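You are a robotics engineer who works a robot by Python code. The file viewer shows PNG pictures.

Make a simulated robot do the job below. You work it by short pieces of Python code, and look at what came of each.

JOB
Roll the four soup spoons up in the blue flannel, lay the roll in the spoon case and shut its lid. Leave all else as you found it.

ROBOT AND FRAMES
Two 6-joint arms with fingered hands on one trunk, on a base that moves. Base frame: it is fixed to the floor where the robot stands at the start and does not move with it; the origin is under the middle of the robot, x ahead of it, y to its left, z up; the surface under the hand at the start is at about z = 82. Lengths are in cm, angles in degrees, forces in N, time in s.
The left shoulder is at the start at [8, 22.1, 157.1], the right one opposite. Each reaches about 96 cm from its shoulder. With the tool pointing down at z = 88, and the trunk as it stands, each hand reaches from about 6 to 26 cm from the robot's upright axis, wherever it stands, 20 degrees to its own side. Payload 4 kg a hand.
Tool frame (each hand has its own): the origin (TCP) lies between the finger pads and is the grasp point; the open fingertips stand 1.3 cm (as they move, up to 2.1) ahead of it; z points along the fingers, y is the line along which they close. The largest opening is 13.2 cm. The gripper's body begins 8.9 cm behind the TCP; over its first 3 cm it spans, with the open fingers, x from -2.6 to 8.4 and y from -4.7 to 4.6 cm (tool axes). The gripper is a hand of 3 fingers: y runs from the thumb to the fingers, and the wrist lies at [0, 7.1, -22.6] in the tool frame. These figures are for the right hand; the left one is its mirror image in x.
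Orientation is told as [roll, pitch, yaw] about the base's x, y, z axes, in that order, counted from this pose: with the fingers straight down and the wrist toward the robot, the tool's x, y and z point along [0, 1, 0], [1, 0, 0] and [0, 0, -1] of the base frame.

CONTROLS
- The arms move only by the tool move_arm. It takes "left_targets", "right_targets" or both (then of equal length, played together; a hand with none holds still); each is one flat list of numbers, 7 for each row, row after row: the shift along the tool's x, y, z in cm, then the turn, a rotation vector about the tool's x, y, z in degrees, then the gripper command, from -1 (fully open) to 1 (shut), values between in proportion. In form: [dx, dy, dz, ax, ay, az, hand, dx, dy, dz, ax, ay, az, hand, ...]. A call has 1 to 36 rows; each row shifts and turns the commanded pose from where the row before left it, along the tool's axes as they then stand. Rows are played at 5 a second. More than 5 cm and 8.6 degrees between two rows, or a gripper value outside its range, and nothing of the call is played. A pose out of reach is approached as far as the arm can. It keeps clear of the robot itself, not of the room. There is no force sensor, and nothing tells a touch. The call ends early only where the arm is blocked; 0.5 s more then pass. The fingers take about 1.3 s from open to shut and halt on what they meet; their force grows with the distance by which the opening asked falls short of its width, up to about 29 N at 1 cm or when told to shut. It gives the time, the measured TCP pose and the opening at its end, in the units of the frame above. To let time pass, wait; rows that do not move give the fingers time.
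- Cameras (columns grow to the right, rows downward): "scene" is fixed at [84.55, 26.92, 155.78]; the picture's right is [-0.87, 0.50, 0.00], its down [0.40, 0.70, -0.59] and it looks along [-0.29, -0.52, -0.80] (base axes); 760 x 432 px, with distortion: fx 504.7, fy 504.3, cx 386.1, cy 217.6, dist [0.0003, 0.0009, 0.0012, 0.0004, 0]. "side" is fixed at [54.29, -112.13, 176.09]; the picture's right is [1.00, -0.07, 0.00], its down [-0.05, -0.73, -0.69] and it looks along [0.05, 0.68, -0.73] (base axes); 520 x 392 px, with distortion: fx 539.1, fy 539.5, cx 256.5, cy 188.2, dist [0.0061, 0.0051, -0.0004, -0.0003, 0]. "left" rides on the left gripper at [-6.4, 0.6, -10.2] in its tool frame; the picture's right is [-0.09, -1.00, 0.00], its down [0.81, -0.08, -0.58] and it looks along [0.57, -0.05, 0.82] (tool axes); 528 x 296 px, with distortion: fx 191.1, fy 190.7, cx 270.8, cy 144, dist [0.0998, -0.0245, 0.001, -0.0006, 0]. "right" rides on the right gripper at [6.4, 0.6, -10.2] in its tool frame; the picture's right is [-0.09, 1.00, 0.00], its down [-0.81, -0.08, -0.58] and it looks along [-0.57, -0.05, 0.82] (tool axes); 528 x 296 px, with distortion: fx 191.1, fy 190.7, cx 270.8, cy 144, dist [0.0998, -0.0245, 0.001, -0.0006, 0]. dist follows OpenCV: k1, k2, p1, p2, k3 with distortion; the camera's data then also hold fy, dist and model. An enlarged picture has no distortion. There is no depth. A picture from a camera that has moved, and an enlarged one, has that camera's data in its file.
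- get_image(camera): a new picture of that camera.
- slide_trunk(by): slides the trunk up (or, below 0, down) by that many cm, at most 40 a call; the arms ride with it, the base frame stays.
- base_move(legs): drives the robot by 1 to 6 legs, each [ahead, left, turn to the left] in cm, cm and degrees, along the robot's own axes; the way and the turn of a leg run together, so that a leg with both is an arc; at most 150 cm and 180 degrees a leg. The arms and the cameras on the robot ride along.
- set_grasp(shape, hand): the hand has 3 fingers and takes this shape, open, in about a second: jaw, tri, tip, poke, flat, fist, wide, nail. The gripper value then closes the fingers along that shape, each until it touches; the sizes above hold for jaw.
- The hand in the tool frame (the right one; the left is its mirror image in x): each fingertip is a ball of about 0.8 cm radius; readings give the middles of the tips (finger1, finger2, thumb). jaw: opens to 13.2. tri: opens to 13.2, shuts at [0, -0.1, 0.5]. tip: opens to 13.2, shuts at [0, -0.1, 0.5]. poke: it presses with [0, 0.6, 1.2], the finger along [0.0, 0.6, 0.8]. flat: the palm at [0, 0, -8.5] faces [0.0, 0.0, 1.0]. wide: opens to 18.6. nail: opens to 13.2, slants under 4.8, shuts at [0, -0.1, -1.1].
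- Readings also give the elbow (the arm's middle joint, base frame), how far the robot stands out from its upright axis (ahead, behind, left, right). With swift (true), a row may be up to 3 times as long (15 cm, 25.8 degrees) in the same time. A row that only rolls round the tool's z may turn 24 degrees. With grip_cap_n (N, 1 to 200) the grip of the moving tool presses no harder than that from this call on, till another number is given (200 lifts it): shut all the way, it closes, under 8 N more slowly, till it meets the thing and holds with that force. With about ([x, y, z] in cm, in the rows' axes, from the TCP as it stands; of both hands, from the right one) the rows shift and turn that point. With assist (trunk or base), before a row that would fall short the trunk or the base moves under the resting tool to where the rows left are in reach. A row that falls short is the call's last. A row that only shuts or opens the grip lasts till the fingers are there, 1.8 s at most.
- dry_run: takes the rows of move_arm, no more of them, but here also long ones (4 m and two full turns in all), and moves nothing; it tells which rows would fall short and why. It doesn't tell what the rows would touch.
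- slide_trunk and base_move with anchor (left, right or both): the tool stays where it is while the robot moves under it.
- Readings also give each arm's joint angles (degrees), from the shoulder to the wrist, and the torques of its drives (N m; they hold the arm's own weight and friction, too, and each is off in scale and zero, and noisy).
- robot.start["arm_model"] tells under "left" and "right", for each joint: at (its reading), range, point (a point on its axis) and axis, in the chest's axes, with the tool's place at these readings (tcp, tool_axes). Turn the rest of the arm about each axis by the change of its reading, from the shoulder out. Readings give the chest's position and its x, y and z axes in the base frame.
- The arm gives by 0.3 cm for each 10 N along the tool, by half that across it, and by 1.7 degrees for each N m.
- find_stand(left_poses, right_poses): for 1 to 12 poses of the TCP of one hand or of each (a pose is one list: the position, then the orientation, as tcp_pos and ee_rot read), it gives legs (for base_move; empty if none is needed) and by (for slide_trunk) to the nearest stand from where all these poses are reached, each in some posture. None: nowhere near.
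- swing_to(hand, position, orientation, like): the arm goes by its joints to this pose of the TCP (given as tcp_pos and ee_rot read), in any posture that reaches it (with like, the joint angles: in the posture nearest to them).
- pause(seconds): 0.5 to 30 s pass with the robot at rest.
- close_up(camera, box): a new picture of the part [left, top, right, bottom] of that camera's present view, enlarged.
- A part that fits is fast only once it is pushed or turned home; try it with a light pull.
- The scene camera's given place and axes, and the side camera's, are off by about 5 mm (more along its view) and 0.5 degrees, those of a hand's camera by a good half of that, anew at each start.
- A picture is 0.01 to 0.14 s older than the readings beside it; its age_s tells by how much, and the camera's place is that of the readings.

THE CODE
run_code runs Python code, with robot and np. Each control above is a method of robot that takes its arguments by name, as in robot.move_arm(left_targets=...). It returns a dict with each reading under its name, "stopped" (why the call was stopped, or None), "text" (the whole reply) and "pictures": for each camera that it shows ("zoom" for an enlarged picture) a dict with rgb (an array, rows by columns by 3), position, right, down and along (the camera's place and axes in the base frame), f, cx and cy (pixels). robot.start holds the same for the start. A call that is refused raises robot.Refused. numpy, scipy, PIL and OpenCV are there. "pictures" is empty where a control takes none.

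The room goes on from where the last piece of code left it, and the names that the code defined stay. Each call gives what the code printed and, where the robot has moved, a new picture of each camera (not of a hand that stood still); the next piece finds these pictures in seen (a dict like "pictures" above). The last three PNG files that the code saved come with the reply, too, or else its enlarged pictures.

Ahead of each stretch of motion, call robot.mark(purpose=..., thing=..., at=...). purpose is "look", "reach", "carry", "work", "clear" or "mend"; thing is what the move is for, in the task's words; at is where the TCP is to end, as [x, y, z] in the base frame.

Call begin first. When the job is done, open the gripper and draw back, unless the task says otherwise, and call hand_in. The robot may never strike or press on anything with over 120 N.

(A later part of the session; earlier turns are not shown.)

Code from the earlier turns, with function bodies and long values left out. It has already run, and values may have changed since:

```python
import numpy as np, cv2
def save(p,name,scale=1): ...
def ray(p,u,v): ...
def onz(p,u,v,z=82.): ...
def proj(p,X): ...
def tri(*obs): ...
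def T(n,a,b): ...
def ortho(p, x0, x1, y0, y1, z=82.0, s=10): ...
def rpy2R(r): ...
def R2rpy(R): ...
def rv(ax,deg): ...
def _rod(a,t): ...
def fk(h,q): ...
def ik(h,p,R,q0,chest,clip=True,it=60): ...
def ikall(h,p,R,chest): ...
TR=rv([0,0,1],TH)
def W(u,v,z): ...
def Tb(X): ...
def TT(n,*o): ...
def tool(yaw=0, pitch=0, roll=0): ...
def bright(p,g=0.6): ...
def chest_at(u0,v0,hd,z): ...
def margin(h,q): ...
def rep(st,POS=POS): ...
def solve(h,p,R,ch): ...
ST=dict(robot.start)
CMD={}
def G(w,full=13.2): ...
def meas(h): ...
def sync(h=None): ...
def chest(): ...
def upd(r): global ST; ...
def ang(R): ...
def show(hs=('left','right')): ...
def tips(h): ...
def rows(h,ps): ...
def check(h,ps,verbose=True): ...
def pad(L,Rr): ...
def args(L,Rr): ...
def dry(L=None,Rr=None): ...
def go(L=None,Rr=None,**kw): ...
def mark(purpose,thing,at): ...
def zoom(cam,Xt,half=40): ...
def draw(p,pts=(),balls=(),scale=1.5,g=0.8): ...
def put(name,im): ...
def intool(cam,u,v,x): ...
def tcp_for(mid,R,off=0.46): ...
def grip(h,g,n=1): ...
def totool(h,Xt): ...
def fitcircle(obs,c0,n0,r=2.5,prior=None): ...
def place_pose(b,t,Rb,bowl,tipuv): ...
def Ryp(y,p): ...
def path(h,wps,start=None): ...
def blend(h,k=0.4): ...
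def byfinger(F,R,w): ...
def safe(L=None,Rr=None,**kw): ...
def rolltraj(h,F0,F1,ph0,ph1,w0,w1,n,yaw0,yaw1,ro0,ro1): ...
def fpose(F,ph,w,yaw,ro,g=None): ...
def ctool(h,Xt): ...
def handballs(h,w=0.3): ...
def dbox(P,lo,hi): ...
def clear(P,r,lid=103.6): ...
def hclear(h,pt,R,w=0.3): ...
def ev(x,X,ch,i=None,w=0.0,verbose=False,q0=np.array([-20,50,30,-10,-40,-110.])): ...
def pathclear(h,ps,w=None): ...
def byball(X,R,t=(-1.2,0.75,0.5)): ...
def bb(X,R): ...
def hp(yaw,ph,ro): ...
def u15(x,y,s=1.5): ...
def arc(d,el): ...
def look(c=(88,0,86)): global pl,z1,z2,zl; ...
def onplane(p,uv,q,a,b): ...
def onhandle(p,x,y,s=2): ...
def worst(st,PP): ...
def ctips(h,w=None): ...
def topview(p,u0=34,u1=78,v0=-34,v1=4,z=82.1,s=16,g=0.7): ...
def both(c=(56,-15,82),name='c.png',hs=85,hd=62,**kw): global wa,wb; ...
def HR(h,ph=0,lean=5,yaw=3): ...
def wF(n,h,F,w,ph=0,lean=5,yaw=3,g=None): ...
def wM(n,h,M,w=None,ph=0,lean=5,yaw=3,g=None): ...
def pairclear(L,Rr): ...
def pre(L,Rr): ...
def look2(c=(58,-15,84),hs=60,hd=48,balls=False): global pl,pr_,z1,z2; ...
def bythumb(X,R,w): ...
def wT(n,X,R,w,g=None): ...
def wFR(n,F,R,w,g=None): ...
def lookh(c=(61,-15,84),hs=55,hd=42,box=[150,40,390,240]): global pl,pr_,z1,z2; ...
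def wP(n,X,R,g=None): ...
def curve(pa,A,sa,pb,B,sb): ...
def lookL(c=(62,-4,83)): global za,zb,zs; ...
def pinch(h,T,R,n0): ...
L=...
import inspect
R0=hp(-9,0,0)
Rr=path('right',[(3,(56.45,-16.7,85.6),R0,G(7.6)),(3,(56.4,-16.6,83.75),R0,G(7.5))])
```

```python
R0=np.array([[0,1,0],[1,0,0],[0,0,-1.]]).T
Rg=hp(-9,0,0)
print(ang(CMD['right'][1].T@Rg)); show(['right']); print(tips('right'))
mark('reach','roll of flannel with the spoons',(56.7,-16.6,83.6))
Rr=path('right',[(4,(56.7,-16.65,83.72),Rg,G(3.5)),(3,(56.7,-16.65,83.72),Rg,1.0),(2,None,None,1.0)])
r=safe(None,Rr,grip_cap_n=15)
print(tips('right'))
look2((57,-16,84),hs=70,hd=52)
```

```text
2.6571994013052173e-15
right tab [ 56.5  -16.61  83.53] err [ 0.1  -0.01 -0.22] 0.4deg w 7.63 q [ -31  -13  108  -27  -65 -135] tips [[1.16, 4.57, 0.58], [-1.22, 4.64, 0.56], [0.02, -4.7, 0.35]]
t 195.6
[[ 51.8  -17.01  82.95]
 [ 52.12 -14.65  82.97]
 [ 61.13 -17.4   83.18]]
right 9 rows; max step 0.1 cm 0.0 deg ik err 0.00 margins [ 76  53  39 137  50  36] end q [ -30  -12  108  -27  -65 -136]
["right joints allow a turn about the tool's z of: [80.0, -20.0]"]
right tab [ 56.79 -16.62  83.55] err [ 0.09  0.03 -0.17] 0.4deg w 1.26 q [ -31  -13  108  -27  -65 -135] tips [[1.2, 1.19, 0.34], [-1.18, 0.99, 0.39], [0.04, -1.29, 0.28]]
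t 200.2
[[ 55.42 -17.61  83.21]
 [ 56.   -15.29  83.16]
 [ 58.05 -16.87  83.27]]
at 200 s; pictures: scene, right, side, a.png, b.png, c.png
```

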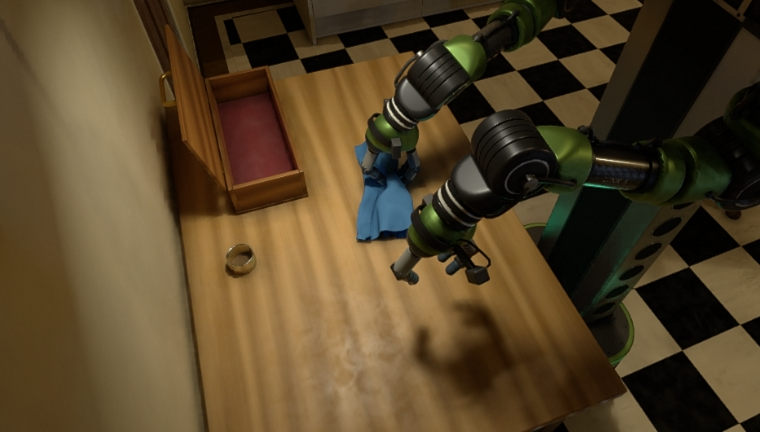

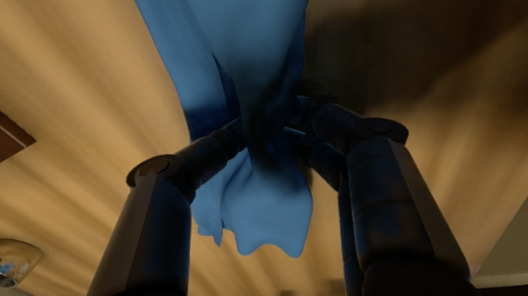

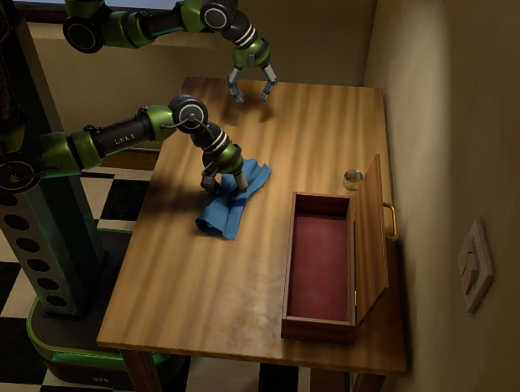

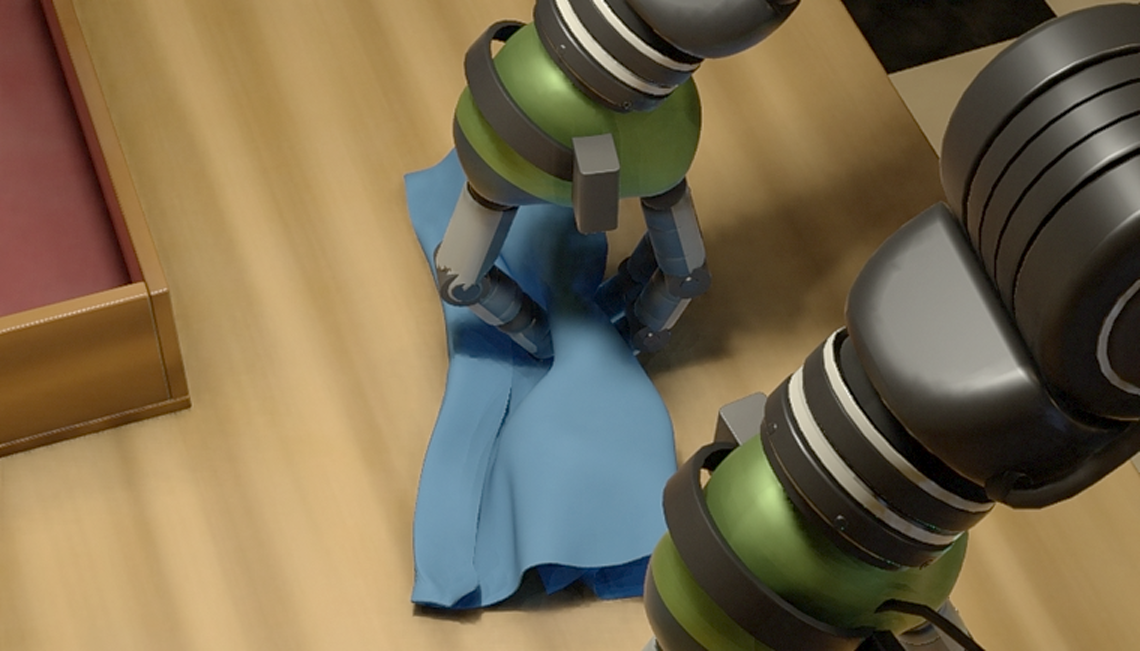

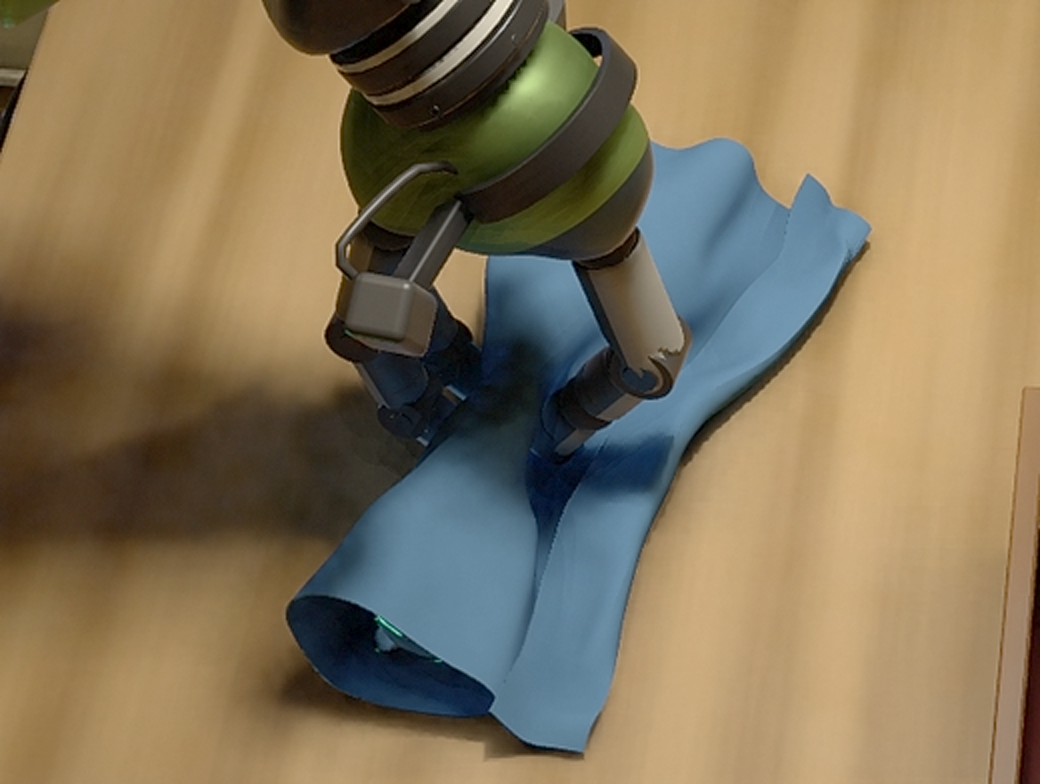

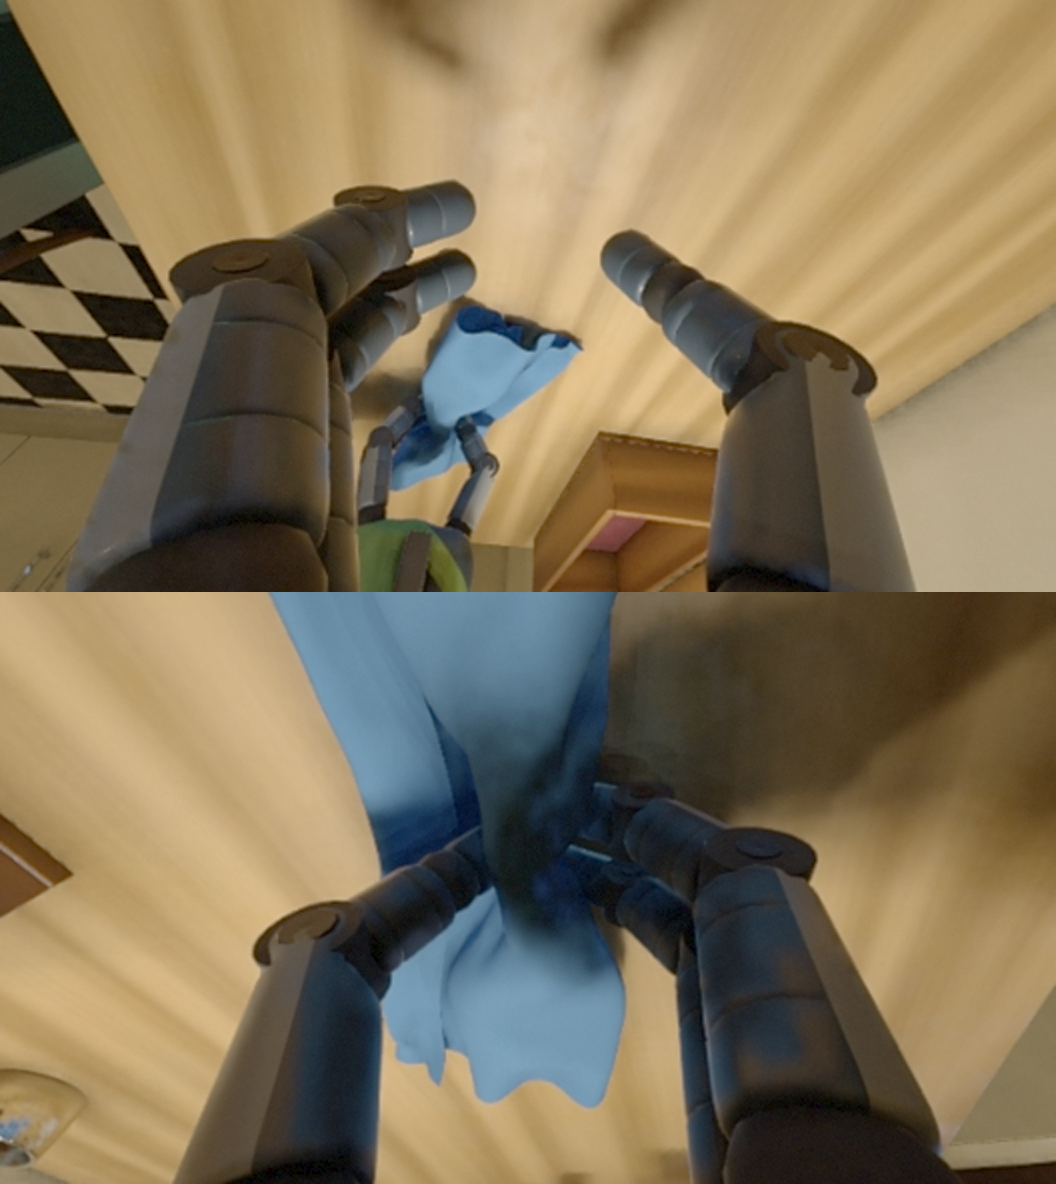

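```python
za=zoom('side',(55,-25,84),33); zb=robot.close_up(camera='left',box=[195,130,305,220])['pictures']['zoom']; zc=zoom('scene',(59,-7,84),40)
put('a.png',draw(za,scale=2,g=0.5));put('b.png',draw(zb,scale=2,g=0.5));put('c.png',draw(zc,g=0.5))
```

```text
at 203 s; pictures: a.png, b.png, c.png
```

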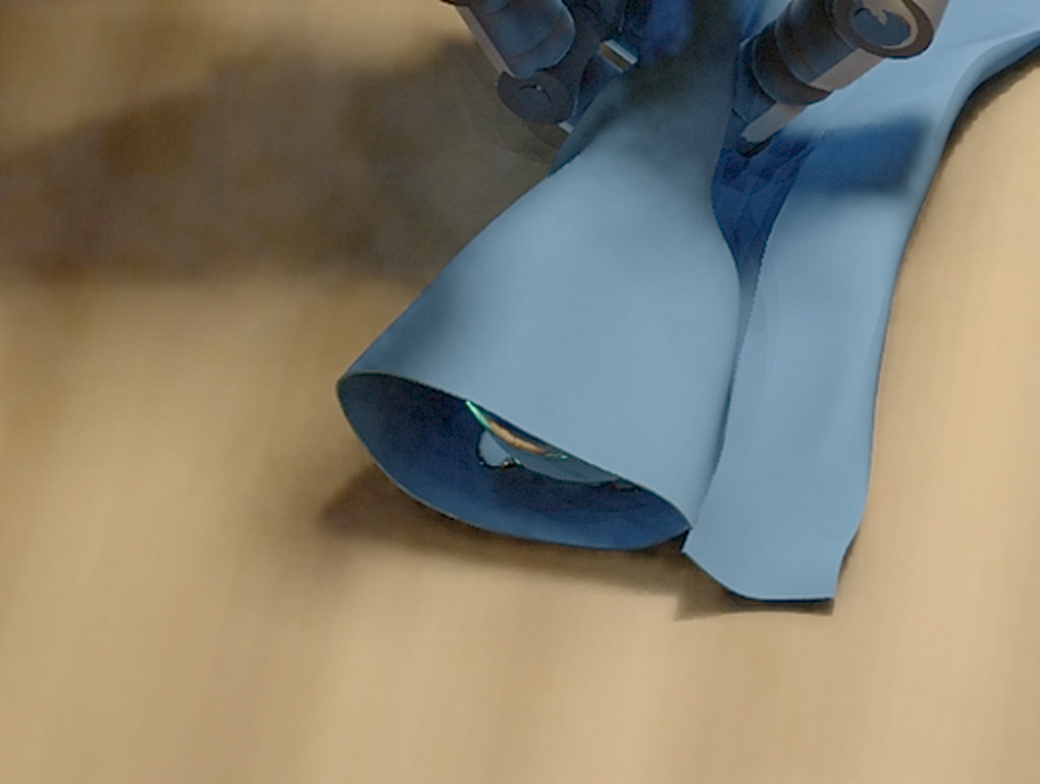

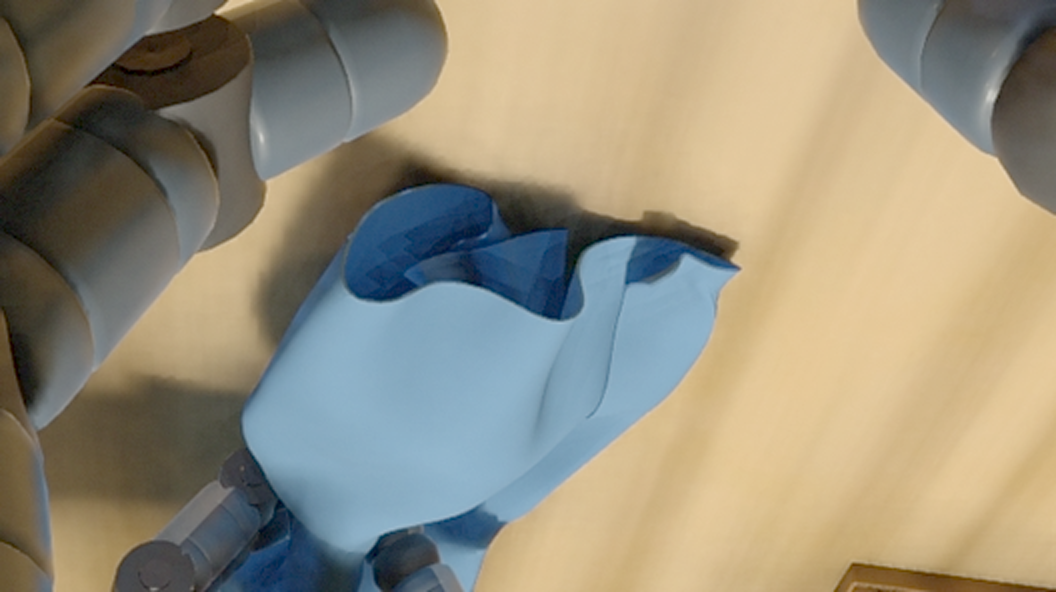

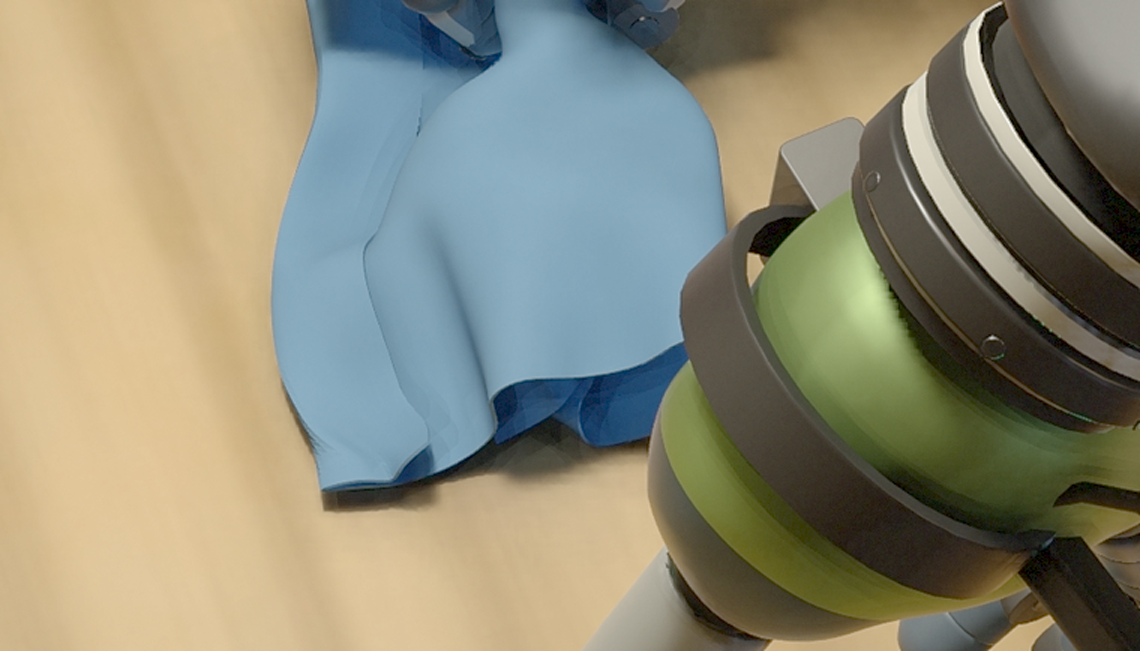

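```python
mark('carry','roll of flannel with the spoons',(56.7,-16.65,86.4))
Rr=path('right',[(6,(56.7,-16.65,86.4),Rg,1.0)])
r=safe(None,Rr)
print(tips('right'))
z1=zoom('scene',(57,-16,85),70);z2=zoom('side',(57,-17,85),50);zb=robot.close_up(camera='left',box=[170,120,330,260])['pictures']['zoom']
put('a.png',draw(z1,g=0.55));put('b.png',draw(z2,scale=2,g=0.55));put('c.png',draw(zb,scale=2,g=0.55))
```

```text
right 6 rows; max step 0.6 cm 0.0 deg ik err 0.01 margins [ 77  54  35 138  46  34] end q [ -30  -12  112  -26  -69 -138]
["right joints allow a turn about the tool's z of: [70.0, -20.0]"]
right tab [ 56.76 -16.76  86.26] err [ 0.06 -0.11 -0.14] 0.5deg w 0.36 q [ -31  -13  113  -26  -69 -137] tips [[1.28, 0.74, 0.36], [-1.14, 0.63, 0.36], [0.07, -0.62, 0.22]]
t 204.8
[[ 55.82 -17.91  85.89]
 [ 56.33 -15.54  85.9 ]
 [ 57.36 -16.93  86.04]]
at 205 s; pictures: scene, right, side, a.png, b.png, c.png
```

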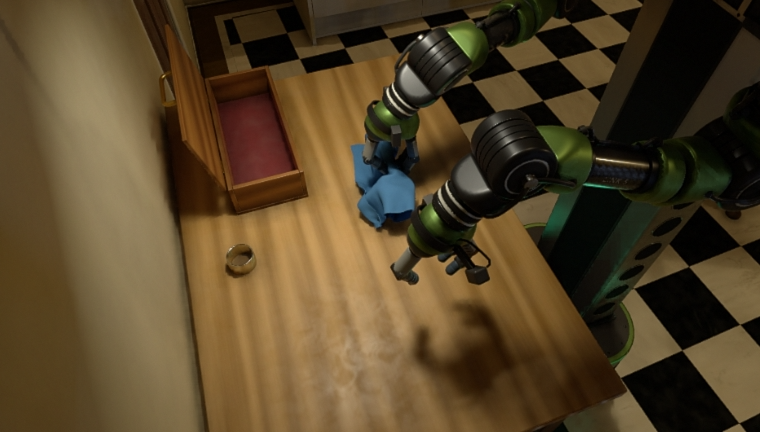

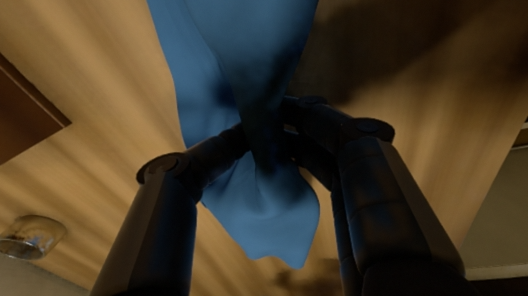

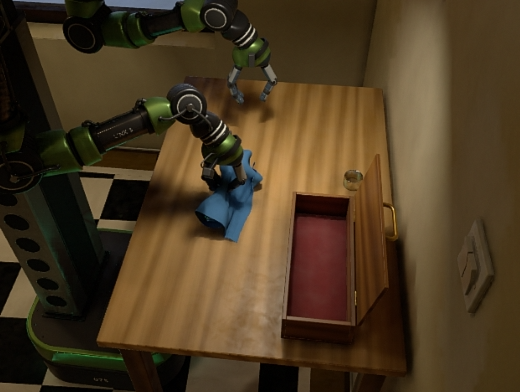

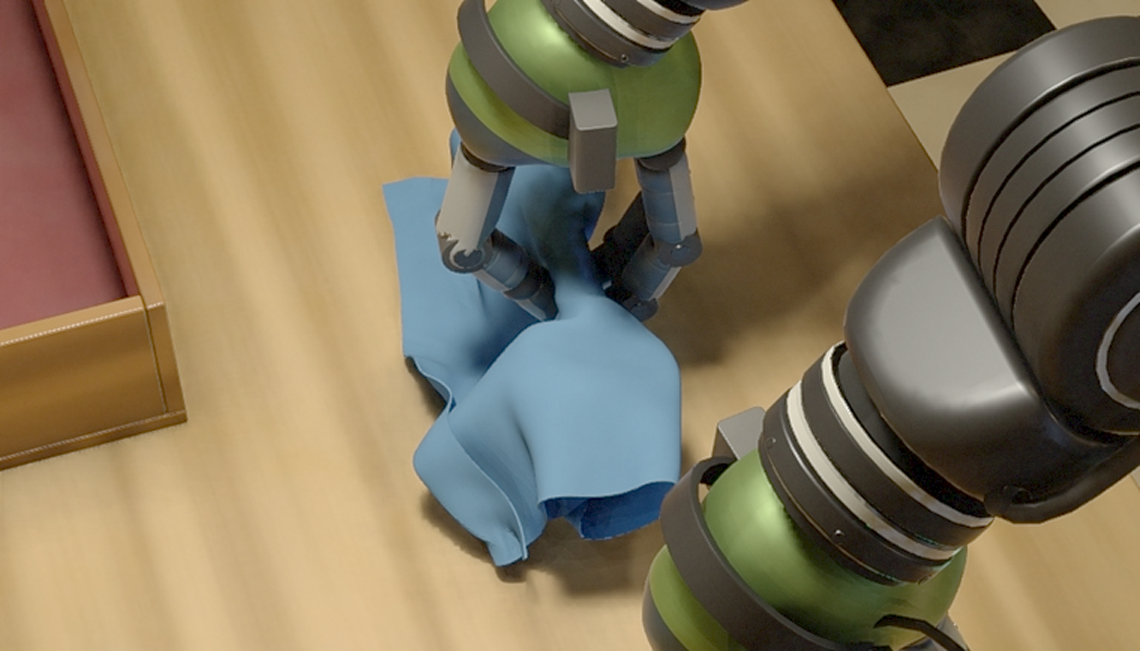

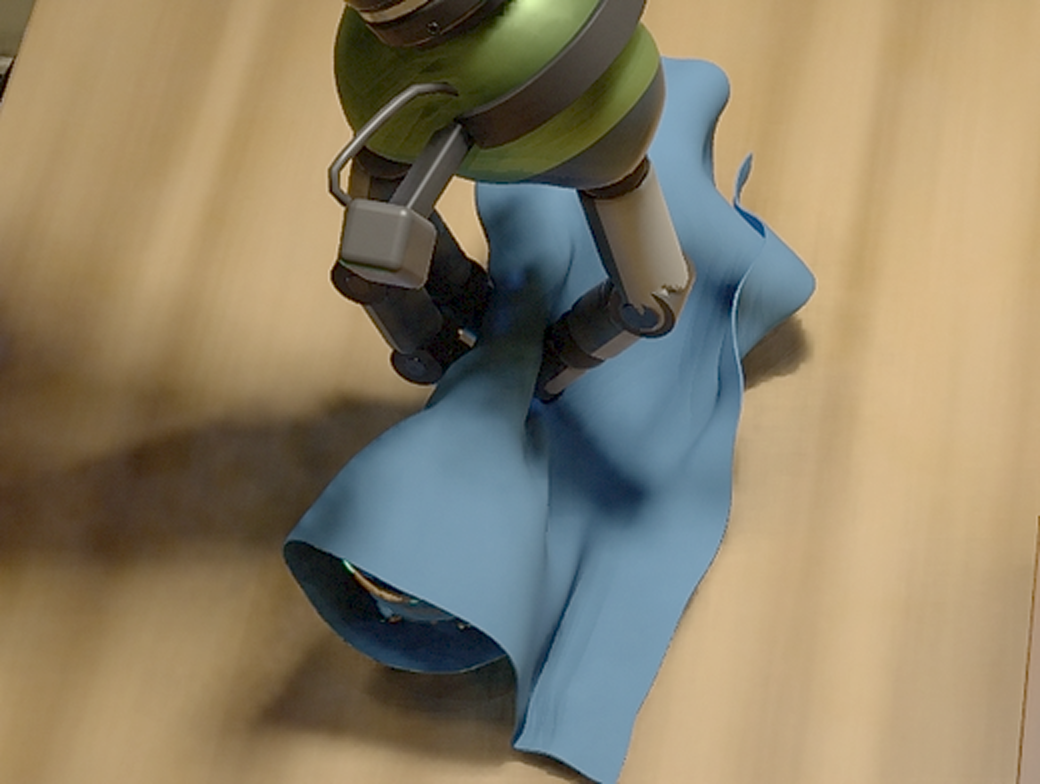

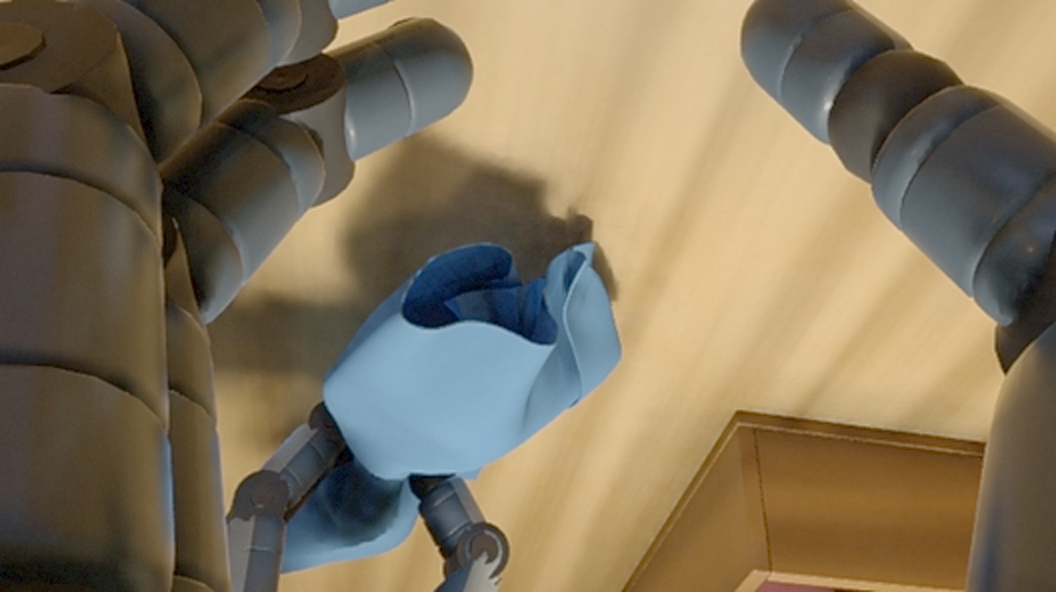

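```python
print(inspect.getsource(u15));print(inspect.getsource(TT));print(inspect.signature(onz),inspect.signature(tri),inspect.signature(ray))
def line(p,x,y,s,zs=(82,83,84,85,86,87,88)):
    return np.array([Tb(onz(p,*u15(x,y,s),z)) for z in zs])
try:
    print('bowl now',line(z2,415,605,2))
    print('bowl before',line(za,550,458,2))
    print('mouth bottom now',line(z2,440,672,2))
    print('mouth bottom before',line(za,600,548,2))
except Exception as e: print(e)
```

```text
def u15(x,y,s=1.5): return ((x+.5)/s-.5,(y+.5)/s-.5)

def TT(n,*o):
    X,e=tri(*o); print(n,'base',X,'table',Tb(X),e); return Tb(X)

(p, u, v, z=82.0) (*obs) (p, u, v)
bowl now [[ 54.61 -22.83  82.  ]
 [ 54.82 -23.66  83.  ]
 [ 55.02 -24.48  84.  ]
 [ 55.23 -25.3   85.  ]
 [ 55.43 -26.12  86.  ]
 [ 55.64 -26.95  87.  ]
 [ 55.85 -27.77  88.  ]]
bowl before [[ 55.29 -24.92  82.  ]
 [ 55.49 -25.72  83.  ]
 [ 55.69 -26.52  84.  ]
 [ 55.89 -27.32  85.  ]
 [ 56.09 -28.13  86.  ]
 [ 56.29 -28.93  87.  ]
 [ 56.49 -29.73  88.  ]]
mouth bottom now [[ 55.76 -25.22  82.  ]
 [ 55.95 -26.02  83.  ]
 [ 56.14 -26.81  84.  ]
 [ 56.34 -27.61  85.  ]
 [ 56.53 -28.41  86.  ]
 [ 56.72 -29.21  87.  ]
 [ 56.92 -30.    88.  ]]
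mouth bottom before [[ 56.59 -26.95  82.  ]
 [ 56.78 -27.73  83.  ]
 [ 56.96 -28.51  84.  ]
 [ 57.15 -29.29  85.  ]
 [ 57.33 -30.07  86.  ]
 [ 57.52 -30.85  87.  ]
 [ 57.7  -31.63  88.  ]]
at 205 s; pictures: none, as the robot has not moved
```

```python
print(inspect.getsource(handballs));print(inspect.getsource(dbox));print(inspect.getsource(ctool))
# measure knuckles of the shut hand in the present pictures
p,R=meas('right')
def tl(X): return (W(*X)-p)@R
K=TT('thumb knuckle',(z1,*u15(465,252)),(z2,*u15(643,318,2)));print(tl(K))
B=handballs('right',0.3);P=Tb(p)+B[:,:3]@(TR.T@R).T
def circ(pic,s):
    im=draw(pic,scale=s,g=0.55).copy()
    import cv2
    for X,rr in zip(P,B[:,3]):
        x=proj(pic,W(*X));d=(W(*X)-np.array(pic['position']))@np.array(pic['along'])
        cv2.circle(im,(int((x[0]+.5)*s),int((x[1]+.5)*s)),int(pic['f']*rr/d*s),(255,255,0),1)
    return im
put('a.png',circ(z1,1.5));put('b.png',circ(z2,2))
```

```text
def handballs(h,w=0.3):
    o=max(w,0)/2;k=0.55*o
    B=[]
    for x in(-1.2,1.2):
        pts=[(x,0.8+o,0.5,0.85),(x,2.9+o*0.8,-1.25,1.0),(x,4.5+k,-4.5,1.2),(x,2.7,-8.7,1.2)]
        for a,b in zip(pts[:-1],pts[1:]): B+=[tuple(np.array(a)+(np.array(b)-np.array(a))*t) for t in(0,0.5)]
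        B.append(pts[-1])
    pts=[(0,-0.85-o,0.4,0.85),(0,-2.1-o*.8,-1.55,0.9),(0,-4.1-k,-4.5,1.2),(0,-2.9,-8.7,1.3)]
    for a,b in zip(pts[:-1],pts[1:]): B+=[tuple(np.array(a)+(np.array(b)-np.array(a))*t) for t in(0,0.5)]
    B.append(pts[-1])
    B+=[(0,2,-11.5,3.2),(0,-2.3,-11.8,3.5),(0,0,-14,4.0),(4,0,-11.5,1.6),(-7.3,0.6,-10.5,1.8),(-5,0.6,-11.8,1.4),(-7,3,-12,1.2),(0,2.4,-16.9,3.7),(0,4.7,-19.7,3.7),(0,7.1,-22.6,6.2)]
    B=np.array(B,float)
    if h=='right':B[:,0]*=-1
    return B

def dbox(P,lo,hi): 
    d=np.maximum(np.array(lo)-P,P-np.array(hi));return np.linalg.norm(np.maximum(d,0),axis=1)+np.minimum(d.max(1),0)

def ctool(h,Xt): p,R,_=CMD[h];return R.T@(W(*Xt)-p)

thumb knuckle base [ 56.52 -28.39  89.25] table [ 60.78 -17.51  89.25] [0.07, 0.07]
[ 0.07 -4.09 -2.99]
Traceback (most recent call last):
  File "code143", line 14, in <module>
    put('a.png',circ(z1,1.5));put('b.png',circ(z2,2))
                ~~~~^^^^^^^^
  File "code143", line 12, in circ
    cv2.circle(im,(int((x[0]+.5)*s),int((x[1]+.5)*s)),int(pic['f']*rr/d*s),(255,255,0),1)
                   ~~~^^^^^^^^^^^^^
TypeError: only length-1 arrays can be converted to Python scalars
at 205 s; pictures: none, as the robot has not moved
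```

```python
def circ(pic,s,P,rs):
    im=draw(pic,scale=s,g=0.55).copy()
    import cv2
    for X,rr in zip(P,rs):
        x=np.ravel(proj(pic,W(*X)));d=(W(*X)-np.array(pic['position']))@np.array(pic['along'])
        cv2.circle(im,(int((x[0]+.5)*s),int((x[1]+.5)*s)),int(pic['f']*rr/d*s),(255,255,0),1)
    return im
put('a.png',circ(z1,1.5,P,B[:,3]));put('b.png',circ(z2,2,P,B[:,3]))
```

```text
at 205 s; pictures: a.png, b.png
```

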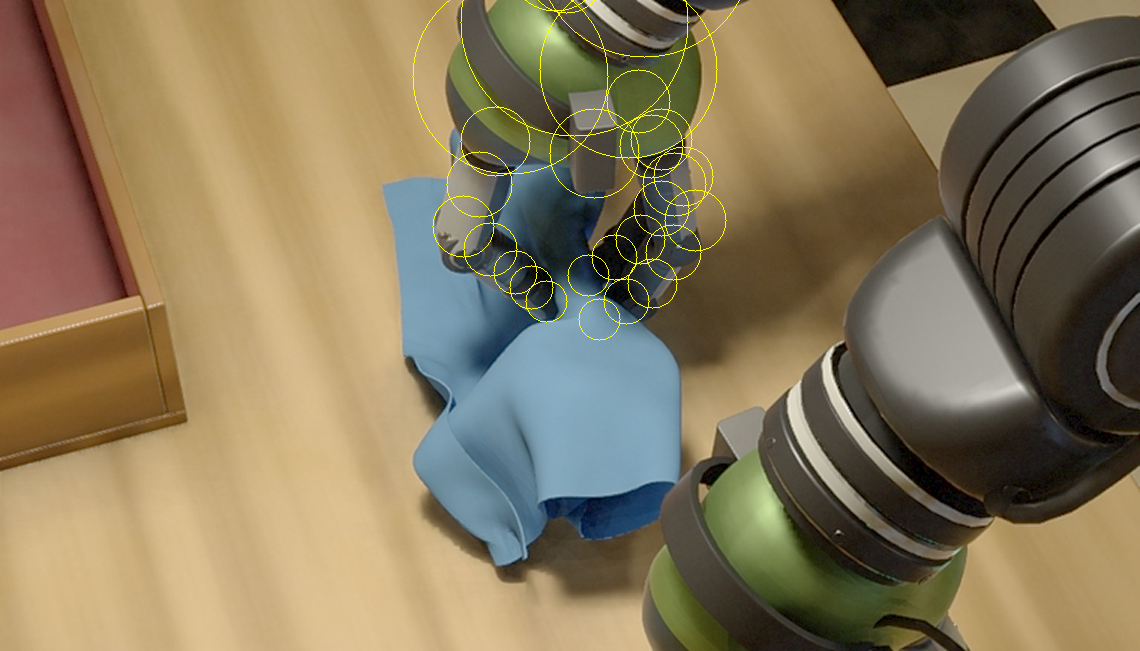

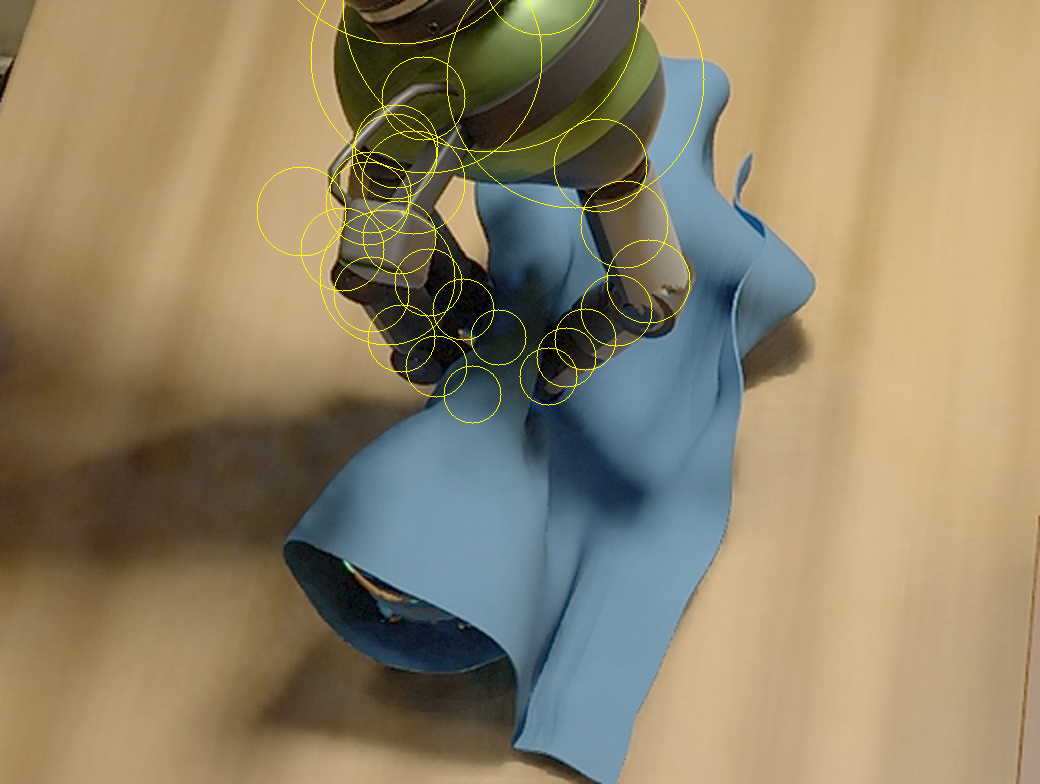

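```python
def lidpt(a,r,n=0,v=-34.6):
    a=np.radians(a);return np.array([85.85,v,89.35])+r*np.array([-np.cos(a),0,np.sin(a)])+n*np.array([np.sin(a),0,np.cos(a)])
PP=[('over','right',W(81,-34.6,94),hp(0,0,0)),('in','right',W(79.2,-34.6,84.3),hp(0,0,0)),('start','right',W(55.2,-34.6,95),hp(0,0,0))]
for v in(-34.6,-44):
  for a,ph in((104,0),(104,15),(80,15),(50,25),(25,35),(8,40),(8,20)):
    PP.append(('l%d_%d_%d'%(a,ph,v),'right',W(*lidpt(a,12,0.4,v)),hp(0,ph,0)))
for st in [(14.4,-27,0,144),(14.4,-30,0,144),(14.4,-33,0,144),(14.4,-27,0,150),(14.4,-27,0,138)]:
    print(st,worst(st,PP))
rep((14.4,-28,0,144),PP)
```

```text
(14.4, -27, 0, 144) [(-3, 'l104_0_-44', 5), (-2, 'l104_15_-44', 5), (-2, 'l80_15_-44', 5), (1, 'l50_25_-44', 5), (3, 'l8_20_-44', 5)]
(14.4, -30, 0, 144) [(0, 'l104_0_-44', 5), (2, 'l104_15_-44', 5), (2, 'l80_15_-44', 5), (6, 'l50_25_-44', 5), (9, 'l104_0_-34', 5)]
(14.4, -33, 0, 144) [(3, 'l104_0_-44', 5), (5, 'l104_15_-44', 5), (5, 'l80_15_-44', 5), (11, 'l50_25_-44', 5), (13, 'l104_0_-34', 5)]
(14.4, -27, 0, 150) [(-2, 'l104_0_-44', 5), (-1, 'l104_15_-44', 5), (-1, 'l80_15_-44', 5), (4, 'l50_25_-44', 5), (6, 'l8_20_-44', 5)]
(14.4, -27, 0, 138) [(-3, 'l104_0_-44', 5), (-3, 'l104_15_-44', 5), (-3, 'l80_15_-44', 5), (-1, 'l50_25_-44', 5), (1, 'l8_20_-44', 5)]
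(14.4, -28, 0, 144)
  over     [ -17   25   79  -12  -66 -162] err 0.0 marg 10
  in       [ -17   22   67  -14  -52 -158] err 0.0 marg 14
  start    [ -31  -10  125  -20  -80 -151] err 0.0 marg 21
  l104_0_-34 [ -15   41   64  -10  -66 -165] err 0.0 marg 7
  l104_15_-34 [ -16   31   77  -16  -55 -161] err 0.0 marg 11
  l80_15_-34 [ -18   23   90  -16  -61 -161] err 0.0 marg 11
  l50_25_-34 [ -21    9  102  -25  -50 -154] err 0.0 marg 18
  l25_35_-34 [ -25   -1  102  -44  -36 -135] err 0.0 marg 37
  l8_40_-34 [ -26   -5   97  -64  -29 -114] err 0.0 marg 50
  l8_20_-34 [ -23    3   99  -27  -47 -149] err 0.0 marg 23
  l104_0_-44 [  -6   38   69   -4  -68 -174] err 0.0 marg -2
  l104_15_-44 [  -6   28   82   -6  -55 -173] err 0.0 marg -1
  l80_15_-44 [  -7   20   94   -7  -60 -173] err 0.0 marg -1
  l50_25_-44 [  -9    5  106  -11  -48 -169] err 0.0 marg 3
  l25_35_-44 [ -10   -6  107  -21  -28 -158] err 0.0 marg 14
  l8_40_-44 [ -11   -9  102  -41  -17 -138] err 0.0 marg 34
  l8_20_-44 [  -9   -1  103  -12  -43 -167] err 0.0 marg 5
at 205 s; pictures: none, as the robot has not moved
```

```python
Rc=hp(-1,0,0)
mark('carry','roll of flannel with the spoons',(60,-16.3,95))
Rr=path('right',[(5,(57.3,-16.6,90.5),hp(-6,0,0),1.0),(6,(60,-16.3,95),Rc,1.0)])
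pre([CMD['left']]*len(Rr),Rr)
r=safe(None,Rr)
z1=zoom('scene',(60,-16,92),80);z2=zoom('side',(60,-17,92),58);zb=robot.close_up(camera='left',box=[150,130,390,295])['pictures']['zoom']
put('a.png',draw(z1,g=0.55));put('b.png',draw(z2,scale=2,g=0.55));put('c.png',draw(zb,scale=2,g=0.55))
```

```text
left {'wall': 30.7, 'case': 29.1, 'lid': 35.2, 'ring': 27.2, 'table': 9.5}
right {'wall': 31.2, 'case': 10.8, 'lid': 22.4, 'ring': 24.4, 'table': 3.6}
hands apart 14.0
right 11 rows; max step 1.1 cm 0.8 deg ik err 0.02 margins [ 77  54  26 139  36  17] end q [ -27   -6  121  -17  -79 -155]
["right joints allow a turn about the tool's z of: [60.0, -10.0]"]
right tab [ 60.03 -16.38  94.77] err [ 0.03 -0.08 -0.23] 0.3deg w 0.36 q [ -27   -6  121  -18  -79 -154] tips [[1.28, 0.74, 0.36], [-1.14, 0.63, 0.36], [0.07, -0.62, 0.22]]
t 207.6
at 208 s; pictures: scene, right, side, a.png, b.png, c.png
```

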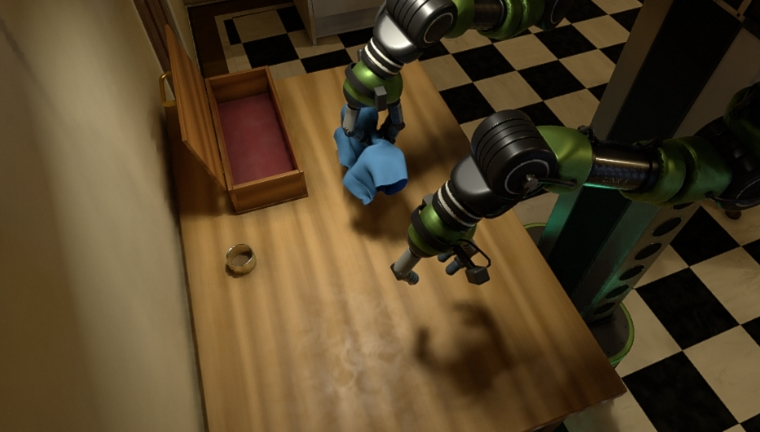

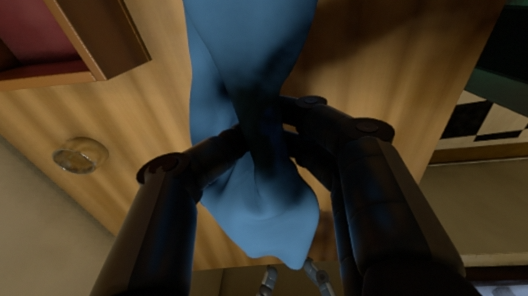

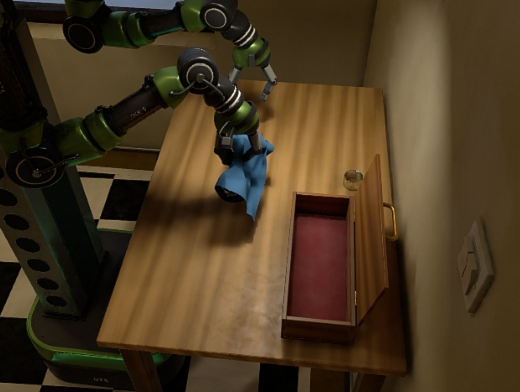

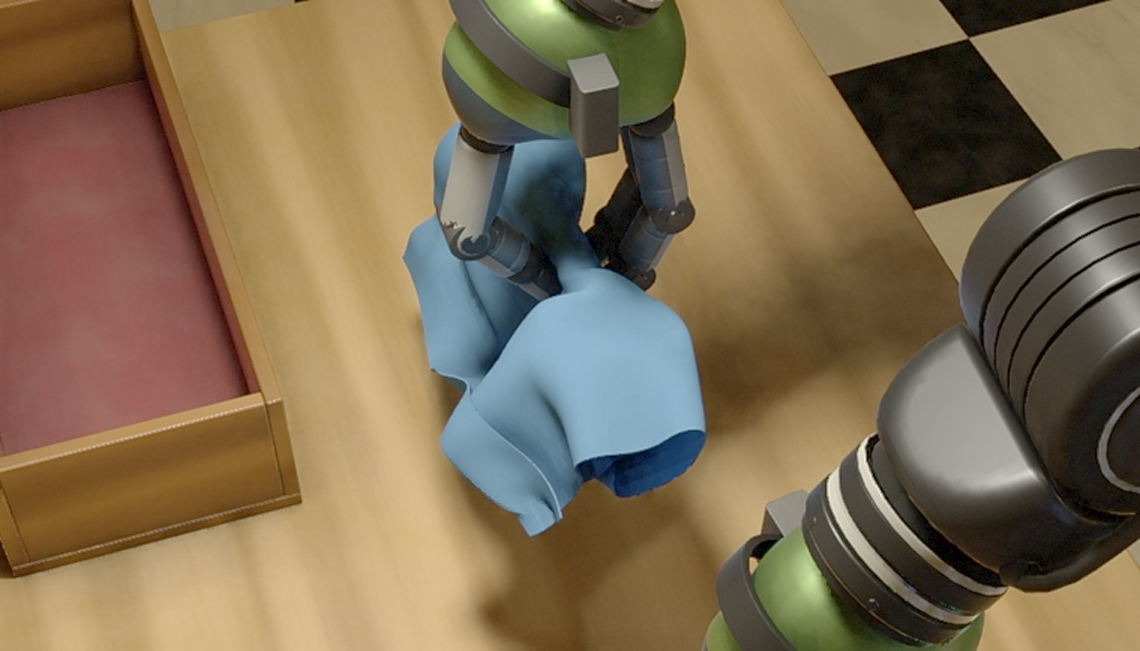

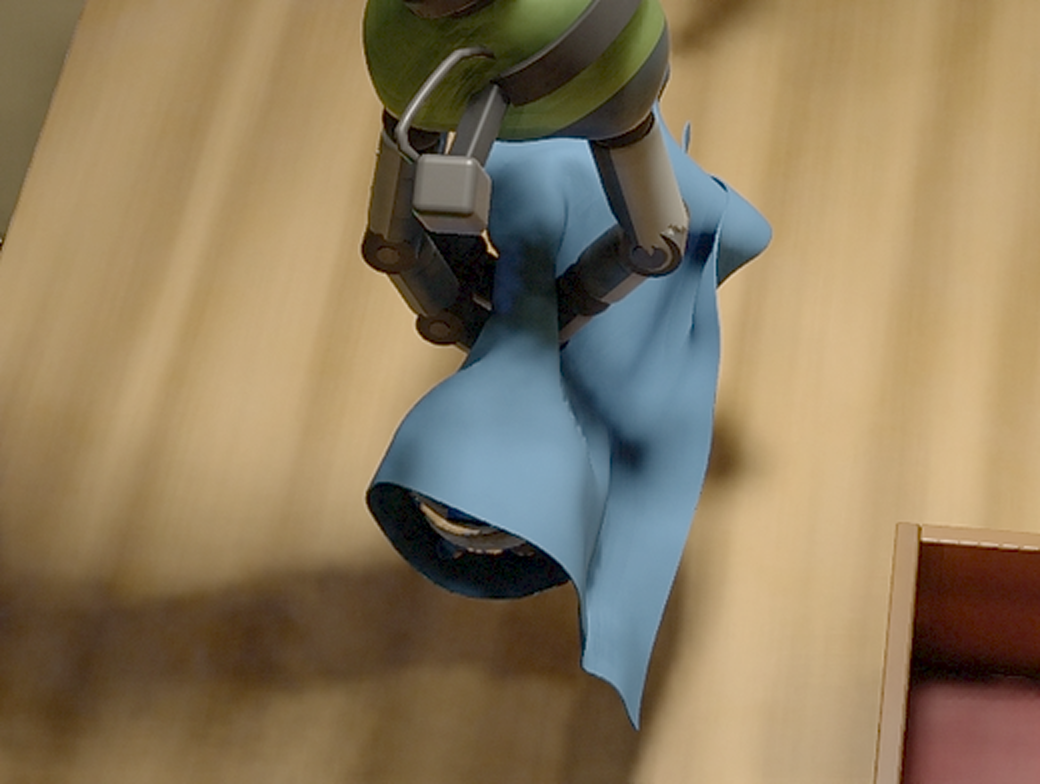

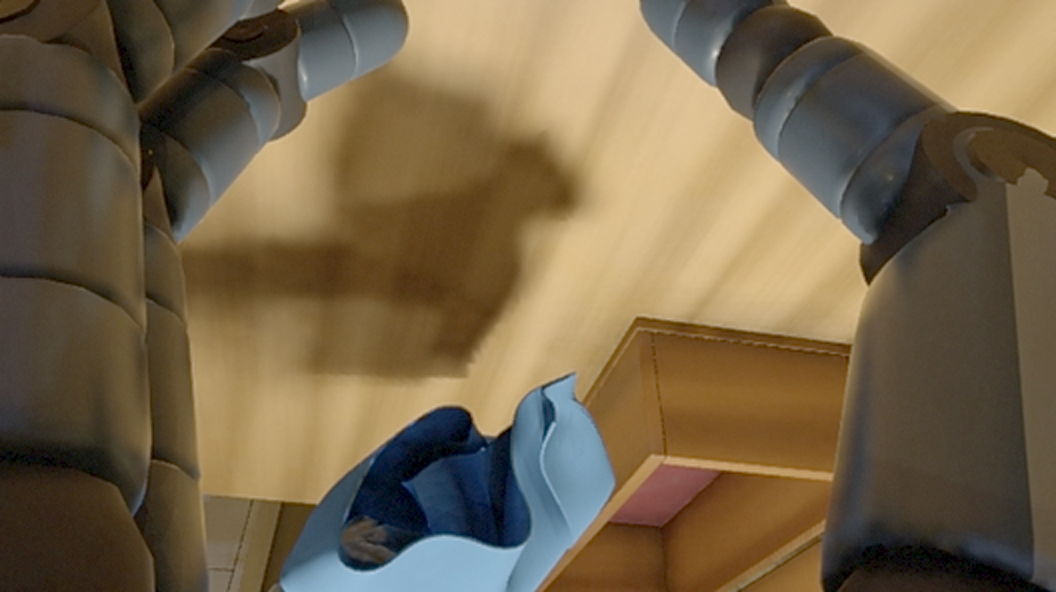

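```python
H0=Tb(meas('right')[0])
pts={}
pts['tail R']=TT('tail R',(z1,*u15(404,256)),(z2,*u15(637,727,2)))
pts['tail L']=TT('tail L',(z1,*u15(530,535)),(zb,*u15(573,374,2)))
pts['bulge']=TT('bulge',(z1,*u15(441,440)),(z2,*u15(772,238,2)),(zb,*u15(613,478,2)))
pts['mouthL far']=TT('mouth',(z1,*u15(578,462)),(zb,*u15(520,545,2)))
pts['mouthL near']=TT('mouth',(z1,*u15(704,432)),(zb,*u15(348,565,2)))
pts['mouthL bot']=TT('mouth',(z1,*u15(625,497)),(zb,*u15(460,408,2)))
for k,v in pts.items():print(k,v-H0)
print(line(z2,368,490,2,zs=(94,95,96,97,98))-H0);print(line(z2,510,598,2,zs=(92,93,94,95,96))-H0);print(line(z2,480,540,2,zs=(94,95,96,97))-H0)
```

```text
tail R base [ 58.76 -38.54  87.66] table [ 64.85 -27.08  87.66] [0.09, 0.09]
tail L base [ 62.55 -18.52  91.21] table [64.89 -6.69 91.21] [0.08, 0.08]
bulge base [ 64.28 -22.62  93.36] table [ 67.35 -10.41  93.36] [0.28, 0.24, 0.35]
mouth base [ 60.95 -17.06  96.44] table [63.05 -5.56 96.44] [0.2, 0.2]
mouth base [ 56.73 -15.11  97.52] table [58.54 -4.42 97.52] [0.04, 0.04]
mouth base [ 58.99 -17.04  93.04] table [61.11 -5.9  93.04] [0.1, 0.1]
tail R [  4.82 -10.7   -7.11]
tail L [ 4.86  9.68 -3.56]
bulge [ 7.32  5.97 -1.41]
mouthL far [ 3.03 10.82  1.67]
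mouthL near [-1.48 11.96  2.75]
mouthL bot [ 1.09 10.48 -1.73]
[[ -3.89  -7.43  -0.77]
 [ -3.67  -8.36   0.23]
 [ -3.46  -9.29   1.23]
 [ -3.24 -10.22   2.23]
 [ -3.02 -11.15   3.23]]
[[  0.83  -9.6   -2.77]
 [  0.98 -10.49  -1.77]
 [  1.14 -11.37  -0.77]
 [  1.3  -12.25   0.23]
 [  1.45 -13.14   1.23]]
[[ -0.12  -9.11  -0.77]
 [  0.05 -10.02   0.23]
 [  0.23 -10.93   1.23]
 [  0.4  -11.84   2.23]]
at 208 s; pictures: none, as the robot has not moved
```

```python
PP=[('rim','right',W(73,-34.6,91.7),hp(0,-22,0)),('over','right',W(78.5,-34.6,91),hp(0,-22,0)),('mid','right',W(78,-34.6,87),hp(0,-18,0)),('in','right',W(78.4,-34.6,84.3),hp(0,-13,0)),('out','right',W(78,-34.6,95),hp(0,0,0))]
for st in [(14.6,-28,0,144),(14.6,-31,0,144),(14.6,-34,0,144),(14.6,-28,-5,144),(14.6,-28,0,136)]:
    rep(st,PP)
print(ST['robot x, y, heading'],Tb(np.array([*ST['robot x, y, heading'][:2],0])))
```

```text
(14.6, -28, 0, 144)
  rim      [ -17   26   75   -5  -84 -164] err 0.0 marg 8
  over     [ -15   36   57   -5  -76 -165] err 0.0 marg 7
  mid      [ -16   33   57   -6  -69 -163] err 0.0 marg 9
  in       [ -16   30   57   -8  -61 -162] err 0.0 marg 10
  out      [ -18   21   87  -12  -70 -162] err 0.0 marg 10
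(14.6, -31, 0, 144)
  rim      [ -20   28   72   -6  -83 -161] err 0.0 marg 11
  over     [ -18   38   54   -5  -75 -162] err 0.0 marg 10
  mid      [ -18   35   54   -7  -68 -160] err 0.0 marg 12
  in       [ -19   32   53  -10  -60 -158] err 0.0 marg 14
  out      [ -21   22   85  -14  -70 -159] err 0.0 marg 13
(14.6, -34, 0, 144)
  rim      [ -22   30   69   -7  -83 -158] err 0.0 marg 14
  over     [ -20   41   50   -6  -74 -159] err 0.0 marg 13
  mid      [ -21   37   50   -8  -66 -157] err 0.0 marg 15
  in       [ -22   34   49  -11  -59 -155] err 0.0 marg 17
  out      [ -24   24   82  -16  -70 -155] err 0.0 marg 17
(14.6, -28, -5, 144)
  rim      [ -22   30   69   -5  -82 -163] err 0.0 marg 9
  over     [ -20   41   49   -5  -73 -164] err 0.0 marg 8
  mid      [ -21   37   49   -6  -65 -163] err 0.0 marg 9
  in       [ -21   35   49   -8  -58 -161] err 0.0 marg 11
  out      [ -23   24   82  -12  -68 -162] err 0.0 marg 10
(14.6, -28, 0, 136)
  rim      [ -17   29   84   -5  -96 -165] err 0.0 marg 7
  over     [ -15   37   69   -4  -89 -166] err 0.0 marg 6
  mid      [ -16   33   70   -6  -82 -165] err 0.0 marg 7
  in       [ -16   29   71   -7  -75 -164] err 0.0 marg 8
  out      [ -18   25   95  -11  -82 -164] err 0.0 marg 8
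[14.17, -11.93, -10.8] [16.12 -9.12  0.  ]
at 208 s; pictures: none, as the robot has not moved
```

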